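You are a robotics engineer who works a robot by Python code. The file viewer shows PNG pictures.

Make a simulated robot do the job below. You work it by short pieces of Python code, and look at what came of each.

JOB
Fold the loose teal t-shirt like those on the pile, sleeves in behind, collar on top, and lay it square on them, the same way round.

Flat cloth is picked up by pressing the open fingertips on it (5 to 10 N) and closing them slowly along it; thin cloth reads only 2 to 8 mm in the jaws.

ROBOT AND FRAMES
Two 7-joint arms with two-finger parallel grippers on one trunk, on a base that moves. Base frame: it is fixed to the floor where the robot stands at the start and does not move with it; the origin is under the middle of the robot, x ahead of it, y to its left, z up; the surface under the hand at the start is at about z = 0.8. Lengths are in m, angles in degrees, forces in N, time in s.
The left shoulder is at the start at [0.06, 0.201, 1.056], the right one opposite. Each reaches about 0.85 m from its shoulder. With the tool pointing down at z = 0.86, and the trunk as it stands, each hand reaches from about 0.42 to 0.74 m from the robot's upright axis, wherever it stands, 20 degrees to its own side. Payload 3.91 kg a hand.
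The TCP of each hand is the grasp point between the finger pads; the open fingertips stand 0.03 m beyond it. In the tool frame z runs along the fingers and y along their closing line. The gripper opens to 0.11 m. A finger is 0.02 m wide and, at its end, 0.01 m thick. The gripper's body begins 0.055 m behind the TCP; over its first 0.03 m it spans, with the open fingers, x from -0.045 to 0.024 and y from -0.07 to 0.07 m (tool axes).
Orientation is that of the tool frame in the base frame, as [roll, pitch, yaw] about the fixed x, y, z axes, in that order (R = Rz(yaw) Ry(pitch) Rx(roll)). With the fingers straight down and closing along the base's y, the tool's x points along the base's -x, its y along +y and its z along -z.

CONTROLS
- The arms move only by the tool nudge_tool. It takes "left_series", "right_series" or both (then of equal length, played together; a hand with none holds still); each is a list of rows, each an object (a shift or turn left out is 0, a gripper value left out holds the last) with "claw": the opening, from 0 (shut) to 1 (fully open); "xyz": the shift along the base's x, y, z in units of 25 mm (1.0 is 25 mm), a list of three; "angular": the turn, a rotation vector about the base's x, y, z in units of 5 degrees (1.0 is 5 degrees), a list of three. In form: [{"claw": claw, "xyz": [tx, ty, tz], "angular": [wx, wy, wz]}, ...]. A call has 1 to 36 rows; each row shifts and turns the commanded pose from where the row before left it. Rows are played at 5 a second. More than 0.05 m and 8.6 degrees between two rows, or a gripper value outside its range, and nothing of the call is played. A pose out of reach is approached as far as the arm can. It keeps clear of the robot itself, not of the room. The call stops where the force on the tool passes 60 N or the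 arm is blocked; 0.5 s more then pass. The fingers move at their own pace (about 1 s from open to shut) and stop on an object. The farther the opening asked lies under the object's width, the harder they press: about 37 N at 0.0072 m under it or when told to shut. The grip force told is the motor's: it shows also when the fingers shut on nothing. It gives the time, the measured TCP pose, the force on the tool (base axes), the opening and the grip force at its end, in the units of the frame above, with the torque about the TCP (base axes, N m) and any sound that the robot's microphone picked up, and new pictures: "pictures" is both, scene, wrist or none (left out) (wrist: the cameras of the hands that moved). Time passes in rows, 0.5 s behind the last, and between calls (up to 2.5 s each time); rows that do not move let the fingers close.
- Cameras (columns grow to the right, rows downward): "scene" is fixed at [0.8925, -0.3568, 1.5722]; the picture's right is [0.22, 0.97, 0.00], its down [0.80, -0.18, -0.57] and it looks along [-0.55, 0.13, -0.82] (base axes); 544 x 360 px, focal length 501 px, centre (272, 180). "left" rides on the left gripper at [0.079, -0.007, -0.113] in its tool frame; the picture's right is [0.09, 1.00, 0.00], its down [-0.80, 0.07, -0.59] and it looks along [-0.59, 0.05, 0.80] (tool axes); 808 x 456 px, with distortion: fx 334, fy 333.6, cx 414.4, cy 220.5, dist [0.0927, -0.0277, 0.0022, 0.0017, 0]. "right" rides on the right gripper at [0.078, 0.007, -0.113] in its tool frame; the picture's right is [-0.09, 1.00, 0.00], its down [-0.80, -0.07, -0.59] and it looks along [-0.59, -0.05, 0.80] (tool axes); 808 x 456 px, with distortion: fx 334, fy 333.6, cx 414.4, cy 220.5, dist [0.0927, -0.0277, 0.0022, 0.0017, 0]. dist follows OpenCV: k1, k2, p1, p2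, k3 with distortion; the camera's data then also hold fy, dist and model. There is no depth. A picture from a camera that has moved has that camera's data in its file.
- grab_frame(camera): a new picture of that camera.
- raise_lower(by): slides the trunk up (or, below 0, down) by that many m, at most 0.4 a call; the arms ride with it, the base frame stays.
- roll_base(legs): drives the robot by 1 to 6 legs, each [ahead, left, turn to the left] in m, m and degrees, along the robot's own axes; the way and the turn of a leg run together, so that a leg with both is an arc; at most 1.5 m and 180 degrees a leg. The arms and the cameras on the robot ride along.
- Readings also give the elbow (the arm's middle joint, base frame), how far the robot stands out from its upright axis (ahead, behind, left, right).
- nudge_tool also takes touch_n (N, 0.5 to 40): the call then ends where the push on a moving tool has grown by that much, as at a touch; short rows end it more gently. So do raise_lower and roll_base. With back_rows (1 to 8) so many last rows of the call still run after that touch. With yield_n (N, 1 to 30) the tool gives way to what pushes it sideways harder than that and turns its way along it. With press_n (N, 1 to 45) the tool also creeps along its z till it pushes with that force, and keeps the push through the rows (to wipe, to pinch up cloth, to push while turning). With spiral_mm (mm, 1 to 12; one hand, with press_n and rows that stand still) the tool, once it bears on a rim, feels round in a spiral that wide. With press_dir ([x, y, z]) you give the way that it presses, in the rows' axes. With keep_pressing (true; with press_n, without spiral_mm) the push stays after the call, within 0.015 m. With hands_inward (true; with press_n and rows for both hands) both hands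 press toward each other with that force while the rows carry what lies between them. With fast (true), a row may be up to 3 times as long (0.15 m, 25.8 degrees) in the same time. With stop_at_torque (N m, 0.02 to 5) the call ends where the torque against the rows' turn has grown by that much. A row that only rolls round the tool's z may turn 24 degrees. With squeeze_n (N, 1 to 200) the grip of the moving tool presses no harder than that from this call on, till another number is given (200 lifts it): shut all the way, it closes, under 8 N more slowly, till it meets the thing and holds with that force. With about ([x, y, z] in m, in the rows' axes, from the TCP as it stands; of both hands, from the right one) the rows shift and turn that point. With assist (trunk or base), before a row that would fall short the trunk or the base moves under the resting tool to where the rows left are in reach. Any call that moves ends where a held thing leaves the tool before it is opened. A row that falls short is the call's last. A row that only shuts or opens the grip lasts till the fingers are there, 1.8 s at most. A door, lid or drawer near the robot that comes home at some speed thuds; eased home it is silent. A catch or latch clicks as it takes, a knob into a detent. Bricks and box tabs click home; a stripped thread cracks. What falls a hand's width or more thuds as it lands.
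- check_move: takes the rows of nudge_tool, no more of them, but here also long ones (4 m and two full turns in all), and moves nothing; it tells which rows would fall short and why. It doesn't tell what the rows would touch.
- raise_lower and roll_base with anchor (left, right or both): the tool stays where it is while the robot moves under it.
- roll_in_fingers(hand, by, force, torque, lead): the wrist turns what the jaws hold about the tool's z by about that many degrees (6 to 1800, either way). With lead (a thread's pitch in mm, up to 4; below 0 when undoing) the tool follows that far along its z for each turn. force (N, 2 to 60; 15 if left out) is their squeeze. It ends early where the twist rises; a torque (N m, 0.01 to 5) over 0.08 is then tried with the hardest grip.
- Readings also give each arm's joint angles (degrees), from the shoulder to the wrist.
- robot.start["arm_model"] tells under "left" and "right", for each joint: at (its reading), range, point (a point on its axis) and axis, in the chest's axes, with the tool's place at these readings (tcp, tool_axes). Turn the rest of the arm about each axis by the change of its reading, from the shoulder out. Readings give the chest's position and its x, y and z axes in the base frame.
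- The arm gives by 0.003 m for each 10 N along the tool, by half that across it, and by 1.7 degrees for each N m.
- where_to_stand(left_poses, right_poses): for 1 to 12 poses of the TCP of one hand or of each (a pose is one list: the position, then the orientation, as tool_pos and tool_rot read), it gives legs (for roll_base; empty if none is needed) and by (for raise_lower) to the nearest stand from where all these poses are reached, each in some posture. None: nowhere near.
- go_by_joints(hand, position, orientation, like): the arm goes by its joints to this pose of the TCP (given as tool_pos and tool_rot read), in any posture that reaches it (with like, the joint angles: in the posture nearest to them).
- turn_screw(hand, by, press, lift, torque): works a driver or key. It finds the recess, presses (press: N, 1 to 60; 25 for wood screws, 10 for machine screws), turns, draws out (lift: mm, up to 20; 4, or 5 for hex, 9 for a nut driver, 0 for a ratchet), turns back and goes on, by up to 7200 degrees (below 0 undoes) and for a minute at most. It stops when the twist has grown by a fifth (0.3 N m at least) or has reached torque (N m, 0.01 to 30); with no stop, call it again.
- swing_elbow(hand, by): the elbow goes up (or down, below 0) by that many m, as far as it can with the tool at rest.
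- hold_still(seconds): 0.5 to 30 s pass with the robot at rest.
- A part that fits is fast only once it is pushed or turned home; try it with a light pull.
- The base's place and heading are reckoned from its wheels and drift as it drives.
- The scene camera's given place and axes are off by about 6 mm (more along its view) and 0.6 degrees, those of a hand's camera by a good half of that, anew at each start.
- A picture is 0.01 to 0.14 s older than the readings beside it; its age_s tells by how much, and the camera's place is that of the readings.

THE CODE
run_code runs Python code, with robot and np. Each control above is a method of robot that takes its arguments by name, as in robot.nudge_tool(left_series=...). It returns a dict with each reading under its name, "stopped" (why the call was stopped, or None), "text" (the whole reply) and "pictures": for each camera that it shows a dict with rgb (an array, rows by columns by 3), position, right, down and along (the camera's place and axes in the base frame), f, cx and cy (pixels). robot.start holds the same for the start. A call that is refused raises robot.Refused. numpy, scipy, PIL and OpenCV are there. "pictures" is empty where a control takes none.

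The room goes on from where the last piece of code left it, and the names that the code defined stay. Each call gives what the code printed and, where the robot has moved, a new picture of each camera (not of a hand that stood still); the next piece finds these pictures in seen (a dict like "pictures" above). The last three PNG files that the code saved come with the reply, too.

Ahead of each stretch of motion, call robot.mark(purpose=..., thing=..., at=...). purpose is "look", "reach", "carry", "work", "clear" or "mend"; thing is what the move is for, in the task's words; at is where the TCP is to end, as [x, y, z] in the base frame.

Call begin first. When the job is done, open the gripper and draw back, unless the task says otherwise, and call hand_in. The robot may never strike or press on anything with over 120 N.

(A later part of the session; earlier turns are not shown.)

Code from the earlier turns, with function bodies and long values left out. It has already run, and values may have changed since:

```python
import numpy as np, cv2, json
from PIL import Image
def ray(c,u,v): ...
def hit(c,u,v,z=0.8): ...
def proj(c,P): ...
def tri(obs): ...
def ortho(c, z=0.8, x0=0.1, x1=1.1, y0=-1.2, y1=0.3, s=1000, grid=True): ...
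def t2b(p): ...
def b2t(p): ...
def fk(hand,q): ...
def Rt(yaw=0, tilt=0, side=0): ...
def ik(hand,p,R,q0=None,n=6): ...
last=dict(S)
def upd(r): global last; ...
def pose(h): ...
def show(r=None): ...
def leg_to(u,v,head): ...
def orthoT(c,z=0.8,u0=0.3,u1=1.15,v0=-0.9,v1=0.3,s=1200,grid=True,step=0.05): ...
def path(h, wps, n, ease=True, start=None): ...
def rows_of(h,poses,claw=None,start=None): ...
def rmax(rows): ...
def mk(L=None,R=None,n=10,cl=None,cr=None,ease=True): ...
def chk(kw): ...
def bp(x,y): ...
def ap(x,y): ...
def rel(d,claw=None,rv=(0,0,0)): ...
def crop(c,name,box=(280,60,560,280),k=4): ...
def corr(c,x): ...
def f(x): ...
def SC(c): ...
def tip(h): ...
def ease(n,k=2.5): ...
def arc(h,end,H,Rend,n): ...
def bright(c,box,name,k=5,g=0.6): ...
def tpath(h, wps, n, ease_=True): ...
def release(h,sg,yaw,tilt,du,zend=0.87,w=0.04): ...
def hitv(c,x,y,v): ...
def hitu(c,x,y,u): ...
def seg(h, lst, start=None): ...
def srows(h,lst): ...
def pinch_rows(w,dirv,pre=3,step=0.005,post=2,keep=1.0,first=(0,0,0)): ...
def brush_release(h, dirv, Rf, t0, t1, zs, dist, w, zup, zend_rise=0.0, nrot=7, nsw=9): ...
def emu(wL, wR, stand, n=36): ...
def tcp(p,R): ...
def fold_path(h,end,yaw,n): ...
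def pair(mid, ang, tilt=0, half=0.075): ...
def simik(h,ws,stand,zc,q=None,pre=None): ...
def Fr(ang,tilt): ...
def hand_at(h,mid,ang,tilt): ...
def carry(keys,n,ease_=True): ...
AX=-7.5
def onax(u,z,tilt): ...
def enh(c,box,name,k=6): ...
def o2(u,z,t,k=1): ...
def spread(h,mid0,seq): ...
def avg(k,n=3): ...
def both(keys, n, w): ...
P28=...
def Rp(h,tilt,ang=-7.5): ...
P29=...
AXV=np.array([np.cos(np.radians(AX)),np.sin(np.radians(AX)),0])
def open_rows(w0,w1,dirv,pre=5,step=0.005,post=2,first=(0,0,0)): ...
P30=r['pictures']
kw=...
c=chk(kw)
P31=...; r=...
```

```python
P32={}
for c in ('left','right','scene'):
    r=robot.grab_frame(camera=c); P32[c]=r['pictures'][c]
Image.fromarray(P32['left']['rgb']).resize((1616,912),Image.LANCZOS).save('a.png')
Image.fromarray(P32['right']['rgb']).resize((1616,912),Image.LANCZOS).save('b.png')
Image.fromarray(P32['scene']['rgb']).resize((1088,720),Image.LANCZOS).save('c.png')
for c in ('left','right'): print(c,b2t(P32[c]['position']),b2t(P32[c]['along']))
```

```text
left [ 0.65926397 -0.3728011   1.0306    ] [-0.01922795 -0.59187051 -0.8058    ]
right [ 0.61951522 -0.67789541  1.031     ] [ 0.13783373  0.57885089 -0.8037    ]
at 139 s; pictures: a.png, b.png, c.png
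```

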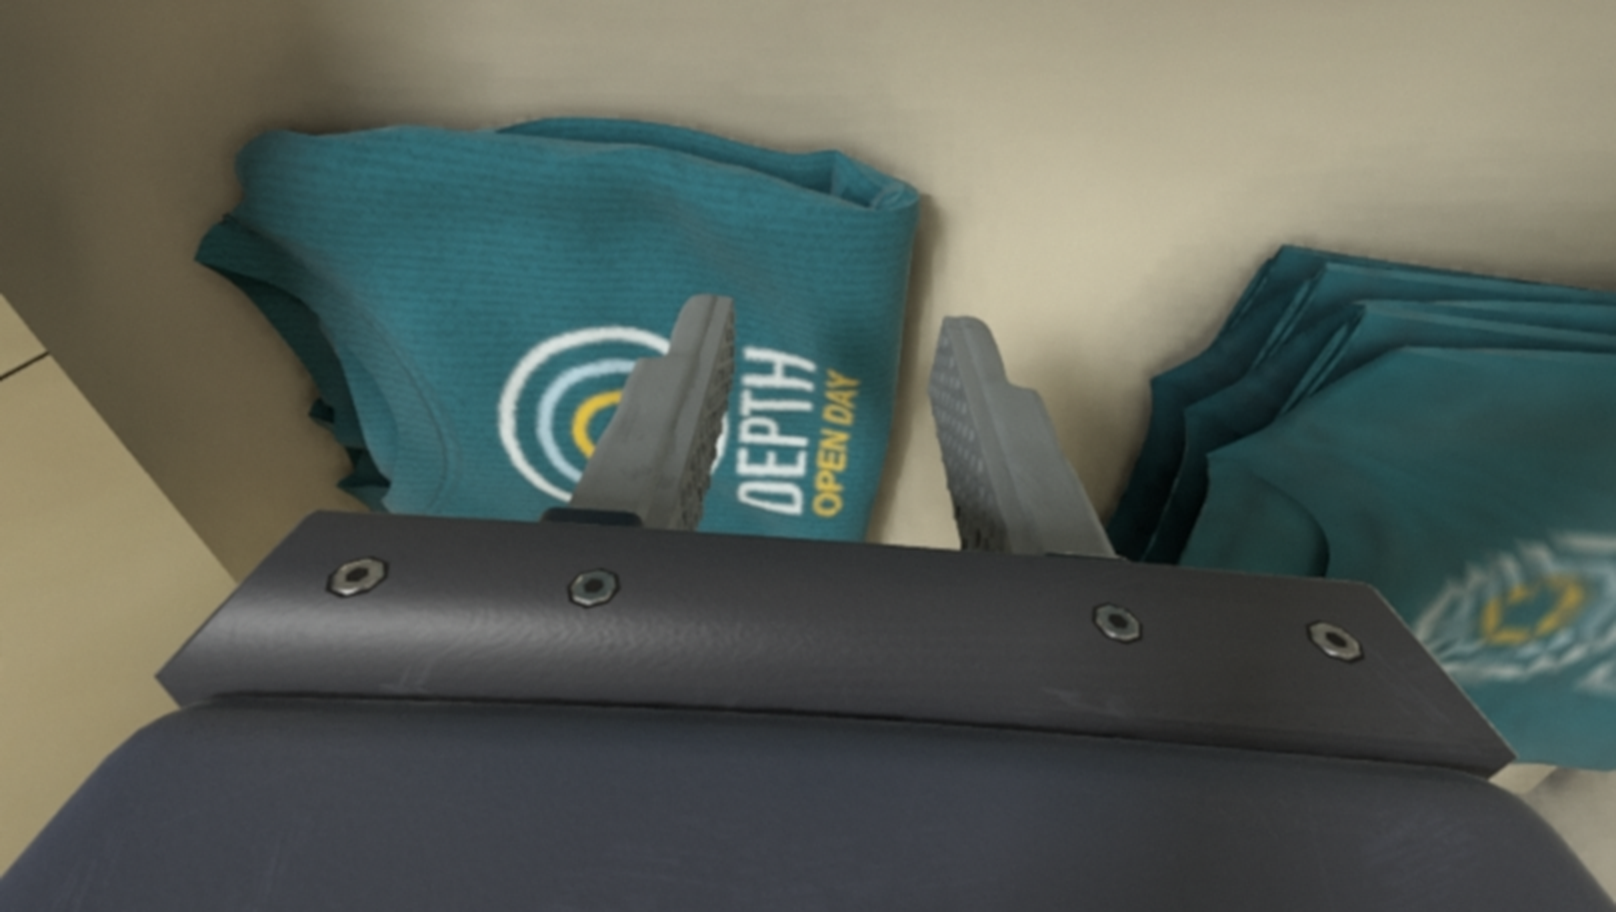

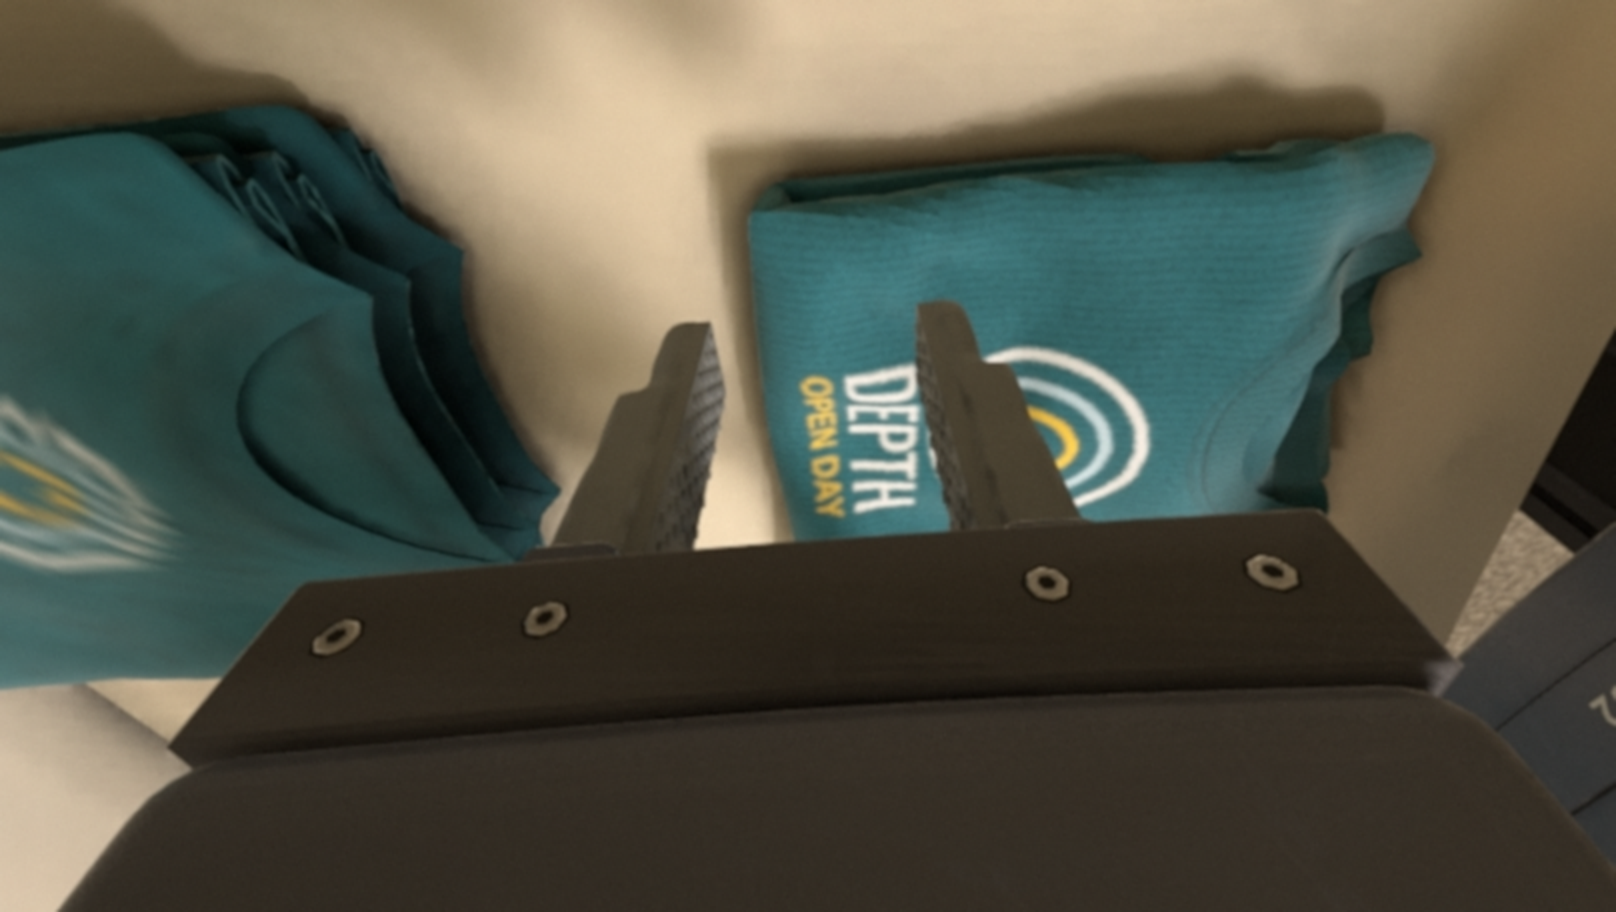

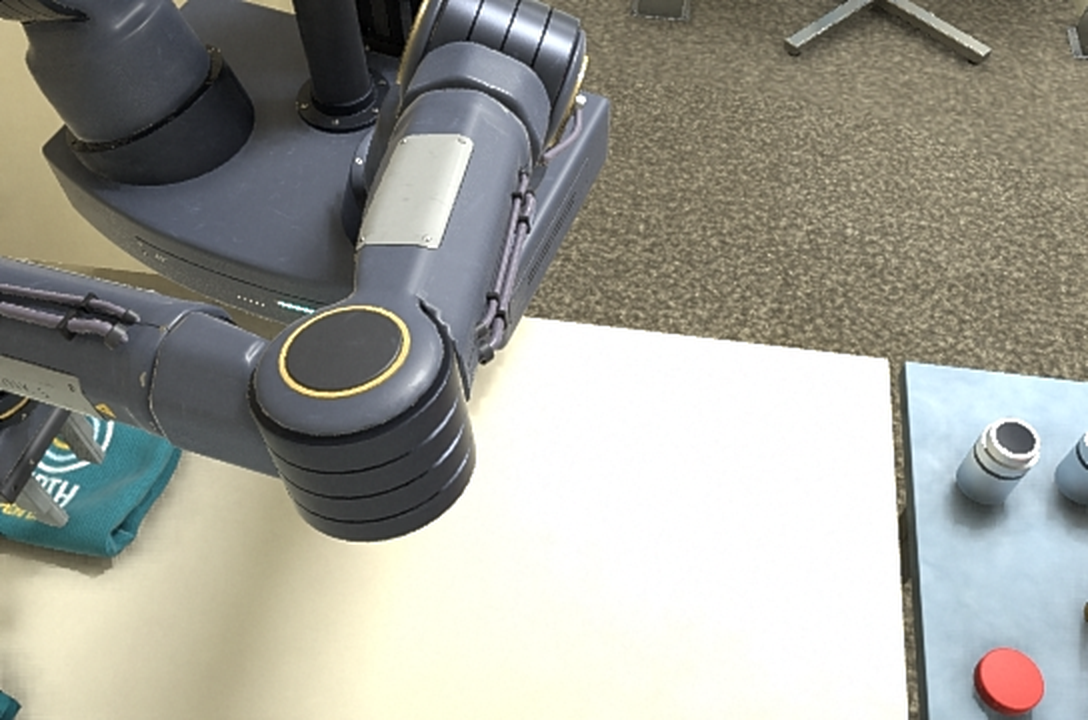

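```python
names=[k for k in globals() if k.startswith('P') and k[1:].isdigit()]
for k in sorted(names,key=lambda s:int(s[1:])):
    v=globals()[k]
    if isinstance(v,dict):
        try: print(k,{c:np.round(b2t(v[c]['position']),3).tolist() for c in v if c!='scene'}, 'scene' in v)
        except Exception as e: print(k,'?',e)
def sheet(items,name,k=1.0,g=0.7):
    ims=[Image.fromarray((255*(c['rgb']/255.)**g).astype(np.uint8)) for c in items]
    W=808;H=456
    S=Image.new('RGB',(W*2,H*((len(ims)+1)//2)))
    for i,im in enumerate(ims): S.paste(im,((i%2)*W,(i//2)*H))
    S.save(name)
sheet([P28['left'],P28['right'],P29['left'],P29['right']],'a.png')
sheet([P30['left'],P30['right'],P31['left'],P31['right']],'b.png')
```

```text
P0 {'right': [0.375, -0.317, 1.171], 'left': [0.296, 0.057, 1.214]} True
P1 {'right': [0.373, -0.635, 1.171], 'left': [0.433, -0.256, 1.215]} True
P2 {'right': [0.506, -0.542, 1.191], 'left': [0.419, 0.002, 1.145]} True
P3 {'right': [0.549, -0.446, 0.974], 'left': [0.475, 0.065, 0.975]} True
P4 {'right': [0.569, -0.446, 0.946], 'left': [0.493, 0.064, 0.947]} True
P5 {'right': [0.704, -0.448, 0.945], 'left': [0.802, 0.06, 0.946]} True
P6 {'right': [0.702, -0.447, 1.014], 'left': [0.794, 0.059, 1.014]} True
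P7 {'right': [0.707, -0.452, 1.003], 'left': [0.799, 0.06, 1.004]} True
P8 {'right': [0.855, -0.452, 1.062], 'left': [0.948, 0.059, 1.064]} True
P9 {'right': [0.684, -0.452, 0.936], 'left': [0.616, 0.061, 0.945]} True
P10 {'right': [0.739, -0.452, 1.011], 'left': [0.66, 0.061, 1.015]} True
P11 {'right': [0.889, 0.043, 1.014], 'left': [0.57, 0.063, 1.014]} True
P12 {'right': [0.862, -0.373, 0.981], 'left': [0.55, -0.352, 0.988]} True
P13 {'right': [0.862, -0.416, 0.946], 'left': [0.548, -0.399, 0.951]} True
P14 {'right': [0.858, -0.395, 1.02], 'left': [0.544, -0.379, 1.018]} True
P15 {'right': [0.858, -0.403, 1.02], 'left': [0.544, -0.385, 1.018]} True
P16 {'right': [0.855, -0.349, 1.001], 'left': [0.551, -0.326, 1.002]} True
P17 {'right': [0.858, -0.337, 0.953], 'left': [0.549, -0.312, 0.953]} True
P18 {'right': [0.859, -0.324, 1.015], 'left': [0.55, -0.299, 1.017]} True
P19 {'right': [0.883, -0.745, 1.18], 'left': [0.926, -0.436, 1.182]} True
P20 {'right': [0.854, -0.738, 1.043], 'left': [0.902, -0.428, 1.042]} True
P21 {'right': [0.859, -0.739, 1.096], 'left': [0.904, -0.429, 1.096]} False
P22 {'right': [0.866, -0.738, 1.029], 'left': [0.914, -0.429, 1.029]} False
P23 {'right': [0.839, -0.737, 1.023], 'left': [0.885, -0.426, 1.024]} False
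P24 {'right': [0.578, -0.672, 1.03], 'left': [0.623, -0.362, 1.028]} True
P25 {'right': [0.57, -0.67, 0.971], 'left': [0.618, -0.36, 0.969]} True
P26 {'right': [0.529, -0.665, 0.96], 'left': [0.576, -0.356, 0.96]} True
P27 {'right': [0.589, -0.674, 1.032], 'left': [0.636, -0.364, 1.033]} True
P28 {'right': [0.501, -0.662, 1.016], 'left': [0.548, -0.352, 1.015]} True
P29 {'right': [0.497, -0.661, 0.961], 'left': [0.52, -0.36, 0.963]} False
P30 {'right': [0.512, -0.662, 0.955], 'left': [0.538, -0.363, 0.954]} True
P31 {'right': [0.62, -0.678, 1.031], 'left': [0.659, -0.373, 1.031]} True
P32 {'left': [0.659, -0.373, 1.031], 'right': [0.62, -0.678, 1.031]} True
at 139 s; pictures: a.png, b.png
```

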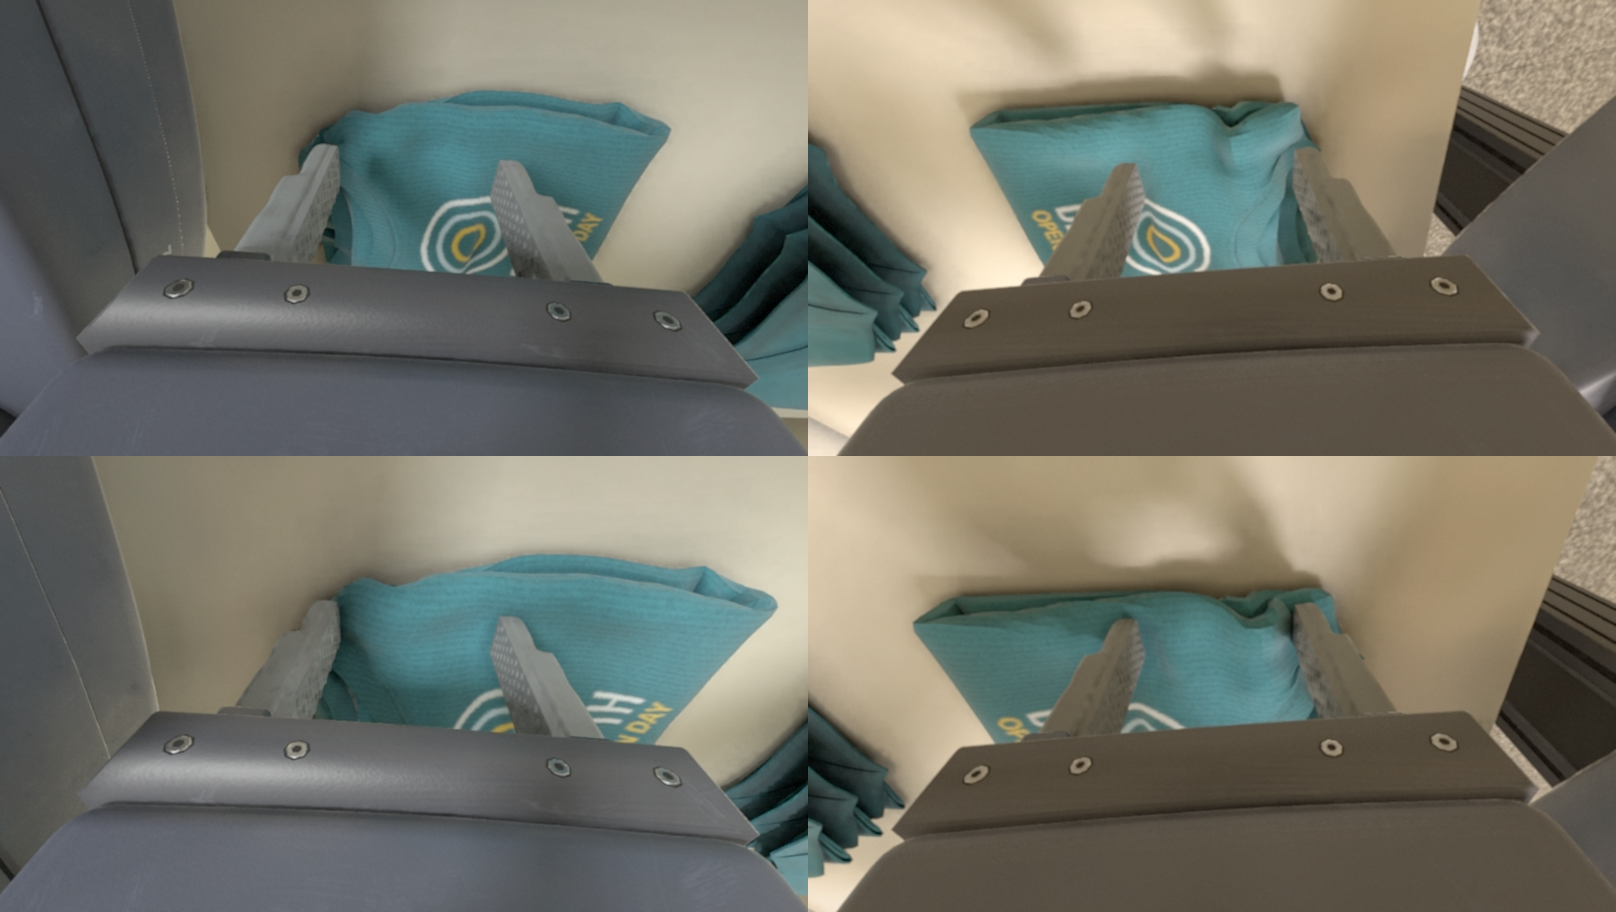

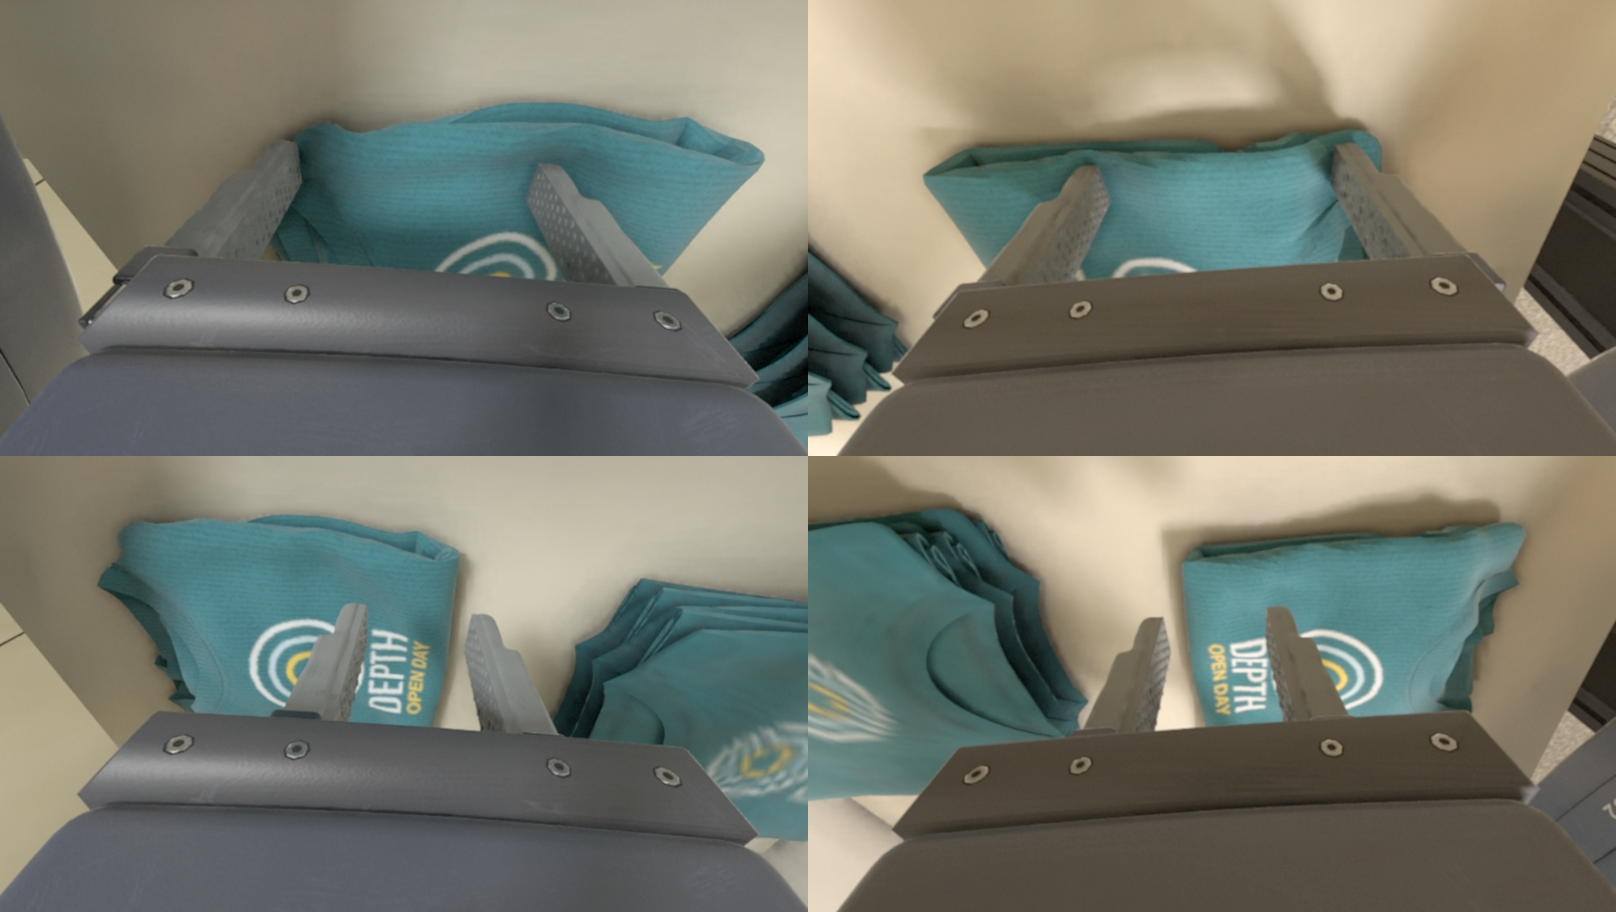

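```python
L,R_,S=P32['left'],P32['right'],P32['scene']
bright(L,(380,50,500,170),'a.png',k=8,g=0.7)
bright(R_,(340,60,460,180),'b.png',k=8,g=0.7)
bright(S,(0,200,110,300),'c.png',k=9,g=0.9)
b=b2t(hit(L,417.5,76,0.803)); print('R bottom',b, 'R top',hitv(L,459,100,b[1]))
b=b2t(hit(R_,393,89,0.803)); print('L bottom',b, 'L top',hitv(R_,375,105,b[1]))
Sc=SC(S)
P,e=tri([(R_,375,105),(Sc,57,277.5)]); print('L top tri',b2t(P),e)
# top edge of the fold seen by both cameras: intersect planes
def plane(c,p,q):
    n=np.cross(b2t(ray(c,*p)),b2t(ray(c,*q))); n/=np.linalg.norm(n); return n,n@b2t(c['position'])
for z in (0.82,0.83,0.84):
    print(z,'left cam',[np.round(b2t(hit(L,x,y,z)),3).tolist() for x,y in ((459,105),(448,190),(434,268))],'right cam',[np.round(b2t(hit(R_,x,y,z)),3).tolist() for x,y in ((375,108),(382,190),(396,268))])
print(tip('left'),tip('right'))
```

```text
R bottom [ 0.66069854 -0.42614414  0.803     ] R top [ 0.68106041 -0.42614414  0.85570295]
L bottom [ 0.64920643 -0.62093851  0.803     ] L top [ 0.65861452 -0.62093851  0.82895558]
L top tri [ 0.65203615 -0.54413295  0.65685926] [0.04889698083518162, 0.048896980835181736]
0.82 left cam [[0.686, -0.44, 0.82], [0.68, -0.501, 0.82], [0.669, -0.58, 0.82]] right cam [[0.661, -0.617, 0.82], [0.673, -0.558, 0.82], [0.683, -0.479, 0.82]]
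0.83 left cam [[0.684, -0.437, 0.83], [0.679, -0.495, 0.83], [0.669, -0.57, 0.83]] right cam [[0.659, -0.62, 0.83], [0.67, -0.564, 0.83], [0.68, -0.488, 0.83]]
0.84 left cam [[0.683, -0.434, 0.84], [0.678, -0.489, 0.84], [0.668, -0.56, 0.84]] right cam [[0.657, -0.622, 0.84], [0.668, -0.57, 0.84], [0.677, -0.498, 0.84]]
[ 0.65623731 -0.45225652  0.88610133] [ 0.63892502 -0.60045593  0.88770224]
at 139 s; pictures: a.png, b.png, c.png
```

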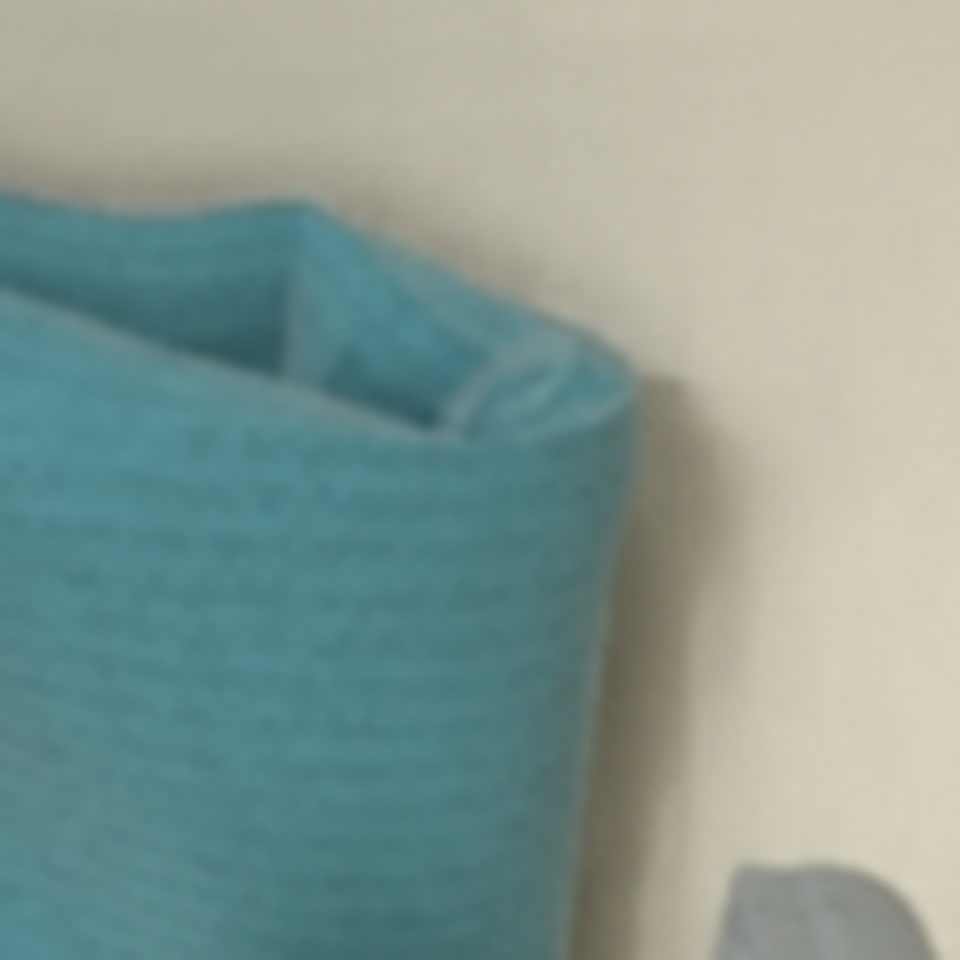

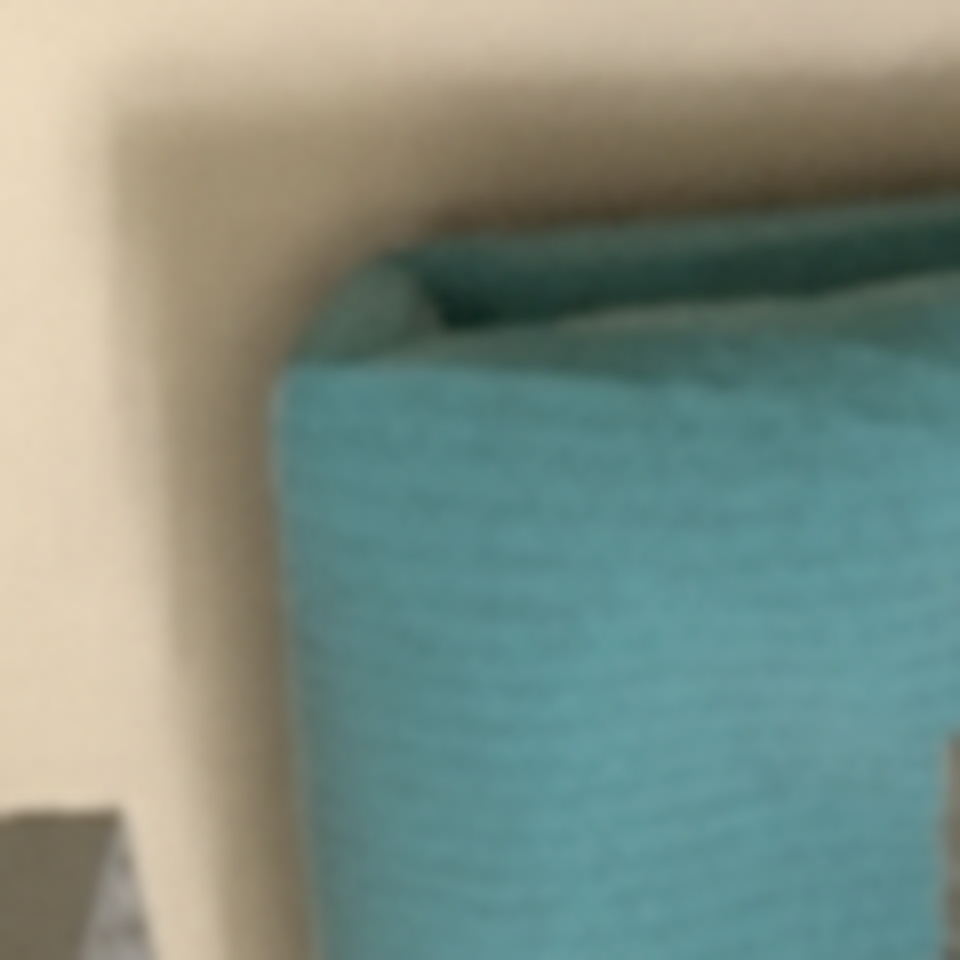

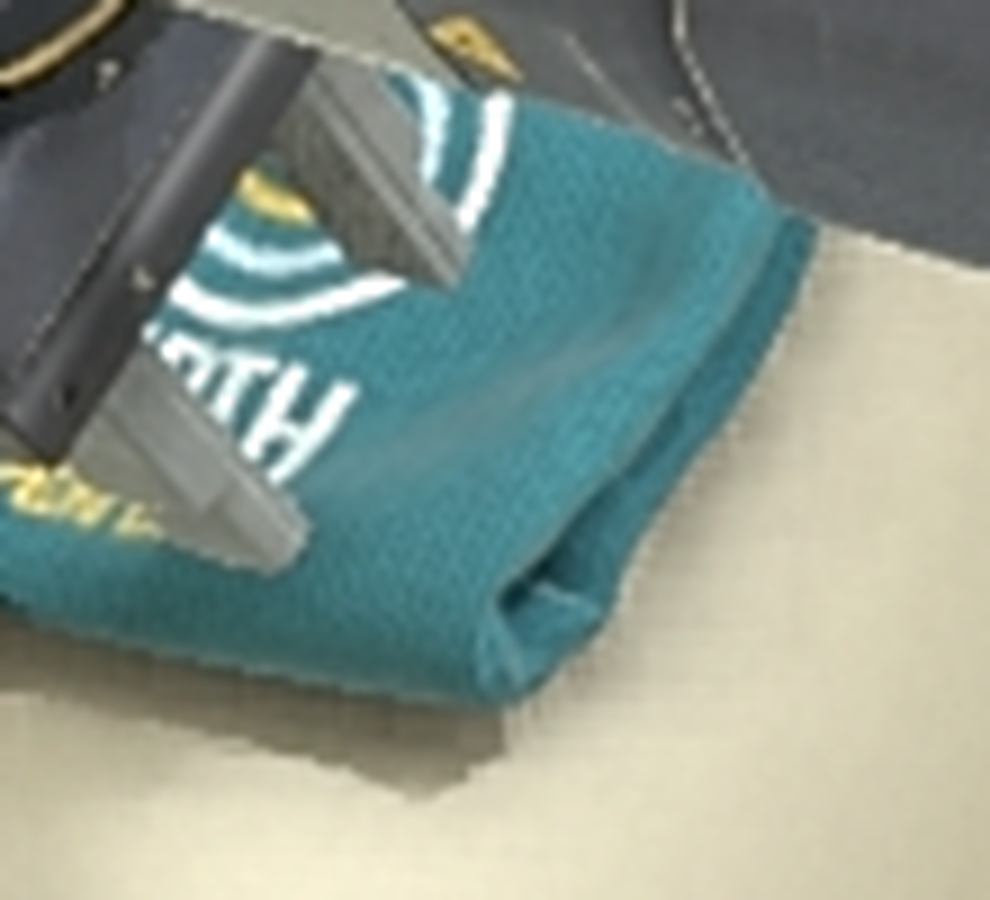

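```python
gl=np.array([0.675,-0.457,0.842]); gr=np.array([0.6554,-0.598,0.842])
robot.mark(purpose='reach',thing='fold end of the teal t-shirt',at=[float(x) for x in t2b(gl)])
up=np.array([0,0,0.035])
kw=mk(L=[(gl+up,Rp('left',0)),(gl,Rp('left',0))],R=[(gr+up,Rp('right',0)),(gr,Rp('right',0))],n=8,cl=0.045,cr=0.045)
c=chk(kw)
if 'every row' in c['text']:
    r=upd(robot.nudge_tool(**kw,pictures='both')); P33=r['pictures']; show()
    bright(P33['left'],(280,60,560,280),'a.png',k=4,g=0.7); bright(P33['right'],(280,60,560,280),'b.png',k=4,g=0.7); bright(P33['scene'],(0,200,110,300),'c.png',k=8,g=0.9)
```

```text
{'left_series': (np.float64(0.014), np.float64(0.2)), 'right_series': (np.float64(0.014), np.float64(0.2))}
every row is in reach
t 140.7 stopped None base [ 0.284 -0.324] -35.0 chest z 1.1134
left [ 0.6754 -0.4564  0.8423] zdir [-0.  0. -1.] ydir [ 0.99 -0.13 -0.  ] F [ 0.4 -0.1  1.3] open 0.0452 grip 0.1 q [11.4, 82.9, 55.4, 100.4, -89.9, 74.9, 4.4] elbow [ 0.74 -0.16  1.13]
right [ 0.6552 -0.5985  0.8419] zdir [-0. -0. -1.] ydir [-0.99  0.13 -0.  ] F [0.2 0.5 1.2] open 0.0452 grip 0.1 q [1.5, 49.6, 4.3, 110.8, -51.8, 30.4, -48.7] elbow [ 0.52 -0.68  1.32]
at 141 s; pictures: scene, right, left, a.png, b.png, c.png
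```

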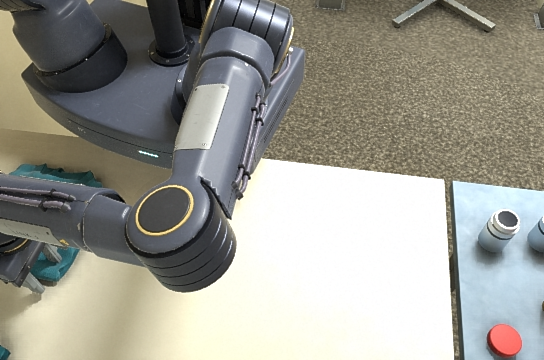

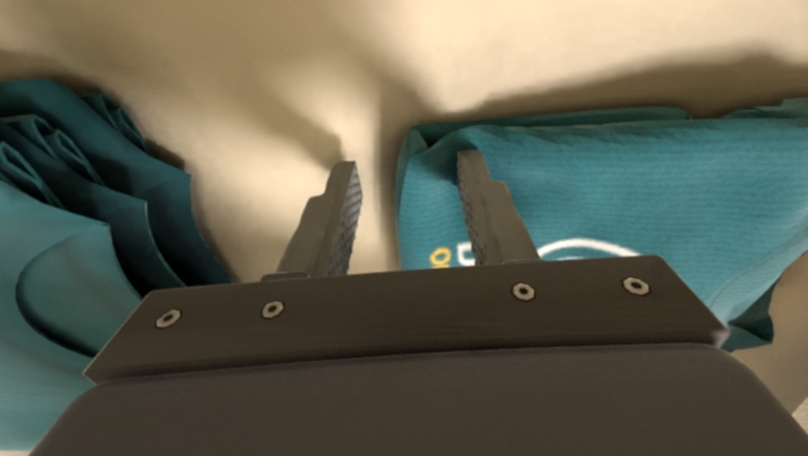

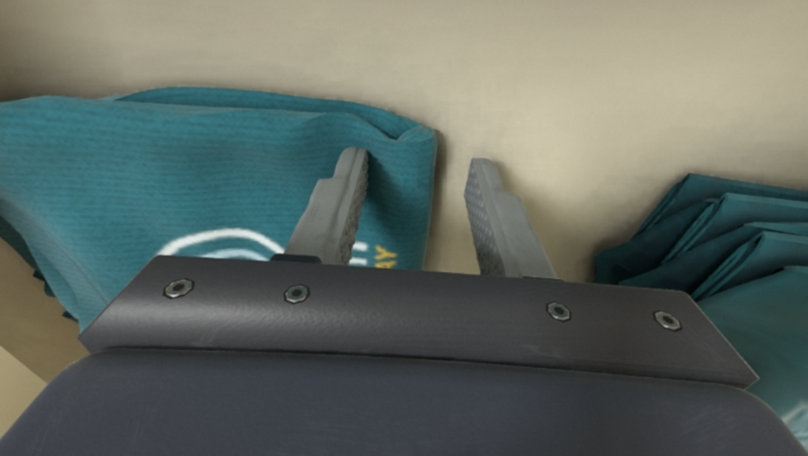

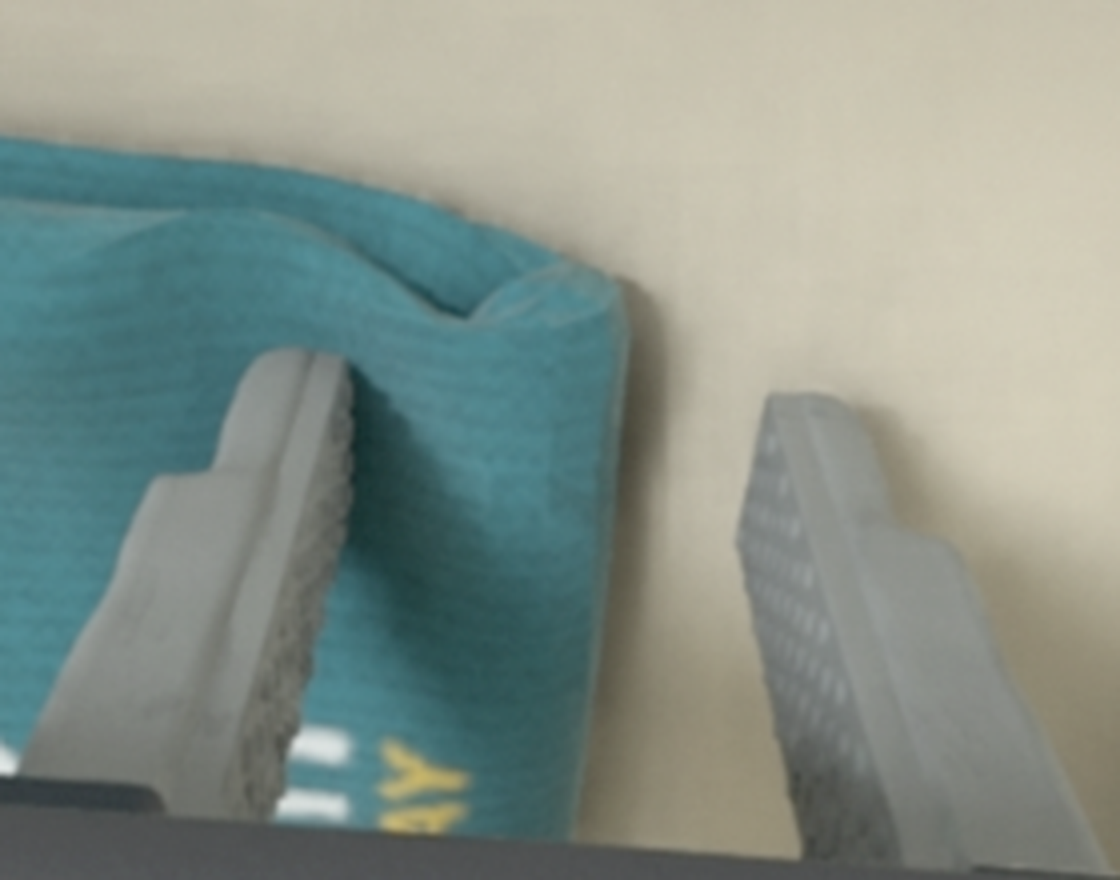

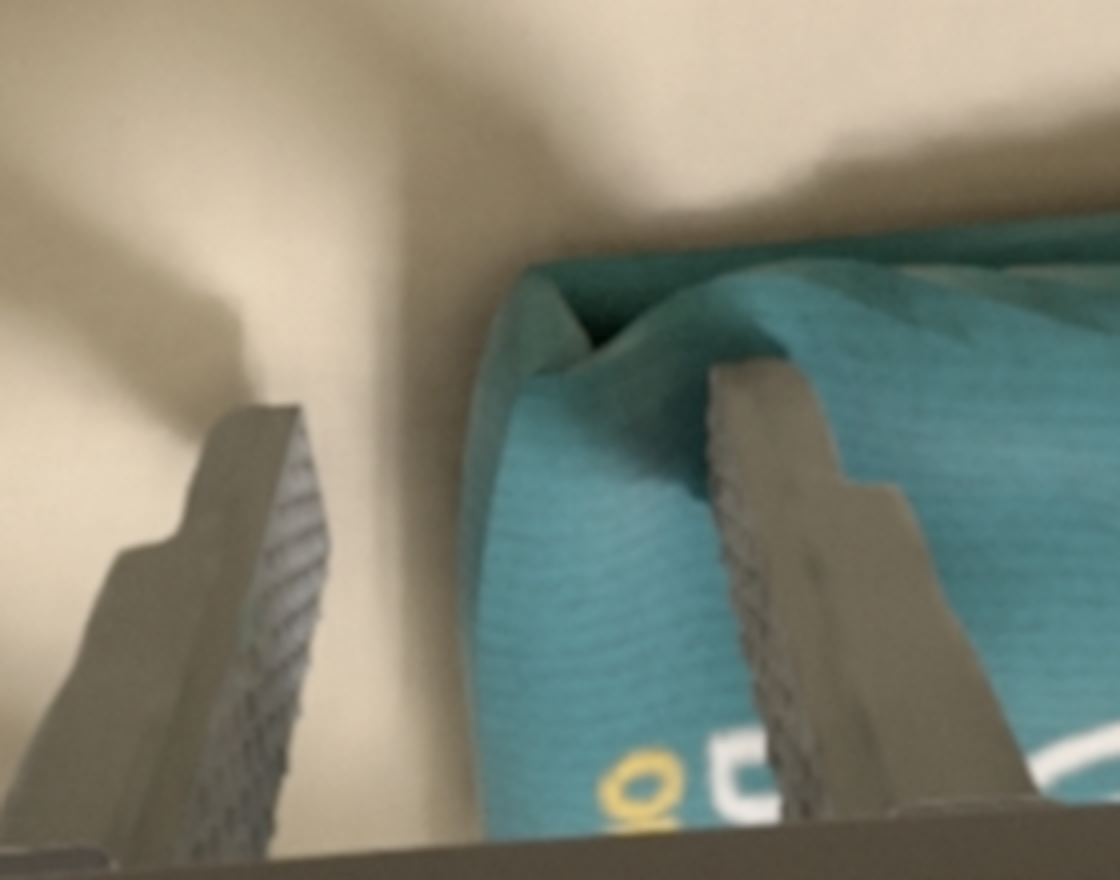

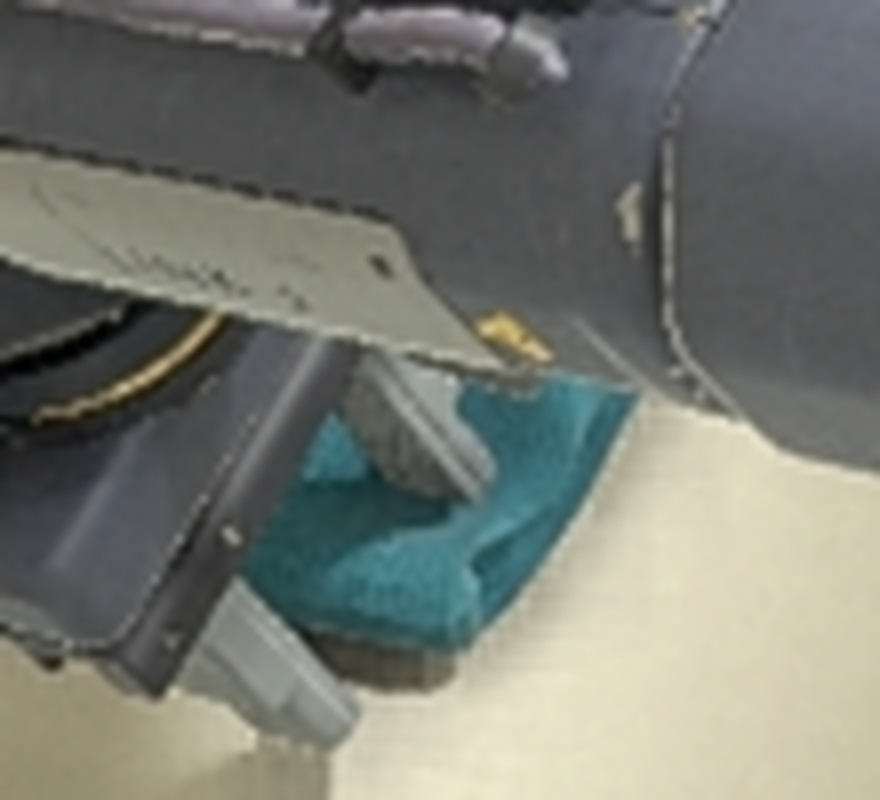

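```python
a_=np.array([np.cos(np.radians(-7.5)),np.sin(np.radians(-7.5)),0])
rows=pinch_rows(0.045,-a_,pre=2,post=2,keep=0.9)
r=upd(robot.nudge_tool(left_series=rows,right_series=rows,press_n=6,pictures='both')); P34=r['pictures']; show()
bright(P34['left'],(280,60,560,280),'a.png',k=4,g=0.7); bright(P34['right'],(280,60,560,280),'b.png',k=4,g=0.7); bright(P34['scene'],(0,200,110,300),'c.png',k=8,g=0.9)
```

```text
t 148.4 stopped None base [ 0.284 -0.324] -35.0 chest z 1.1135
left [ 0.6582 -0.4552  0.8392] zdir [-0. -0. -1.] ydir [ 0.99 -0.13  0.  ] F [ 1.6 -0.6  6. ] open 0.0078 grip 12.5 q [10.9, 82.9, 54.6, 103.2, -90.8, 73.8, 7.9] elbow [ 0.74 -0.16  1.13]
right [ 0.6383 -0.5964  0.8385] zdir [-0.    0.01 -1.  ] ydir [-0.99  0.13  0.  ] F [1.3 1.6 6.9] open 0.0075 grip 16.9 q [0.9, 49.0, 2.6, 114.1, -53.3, 27.6, -46.5] elbow [ 0.52 -0.68  1.32]
at 148 s; pictures: scene, right, left, a.png, b.png, c.png
```

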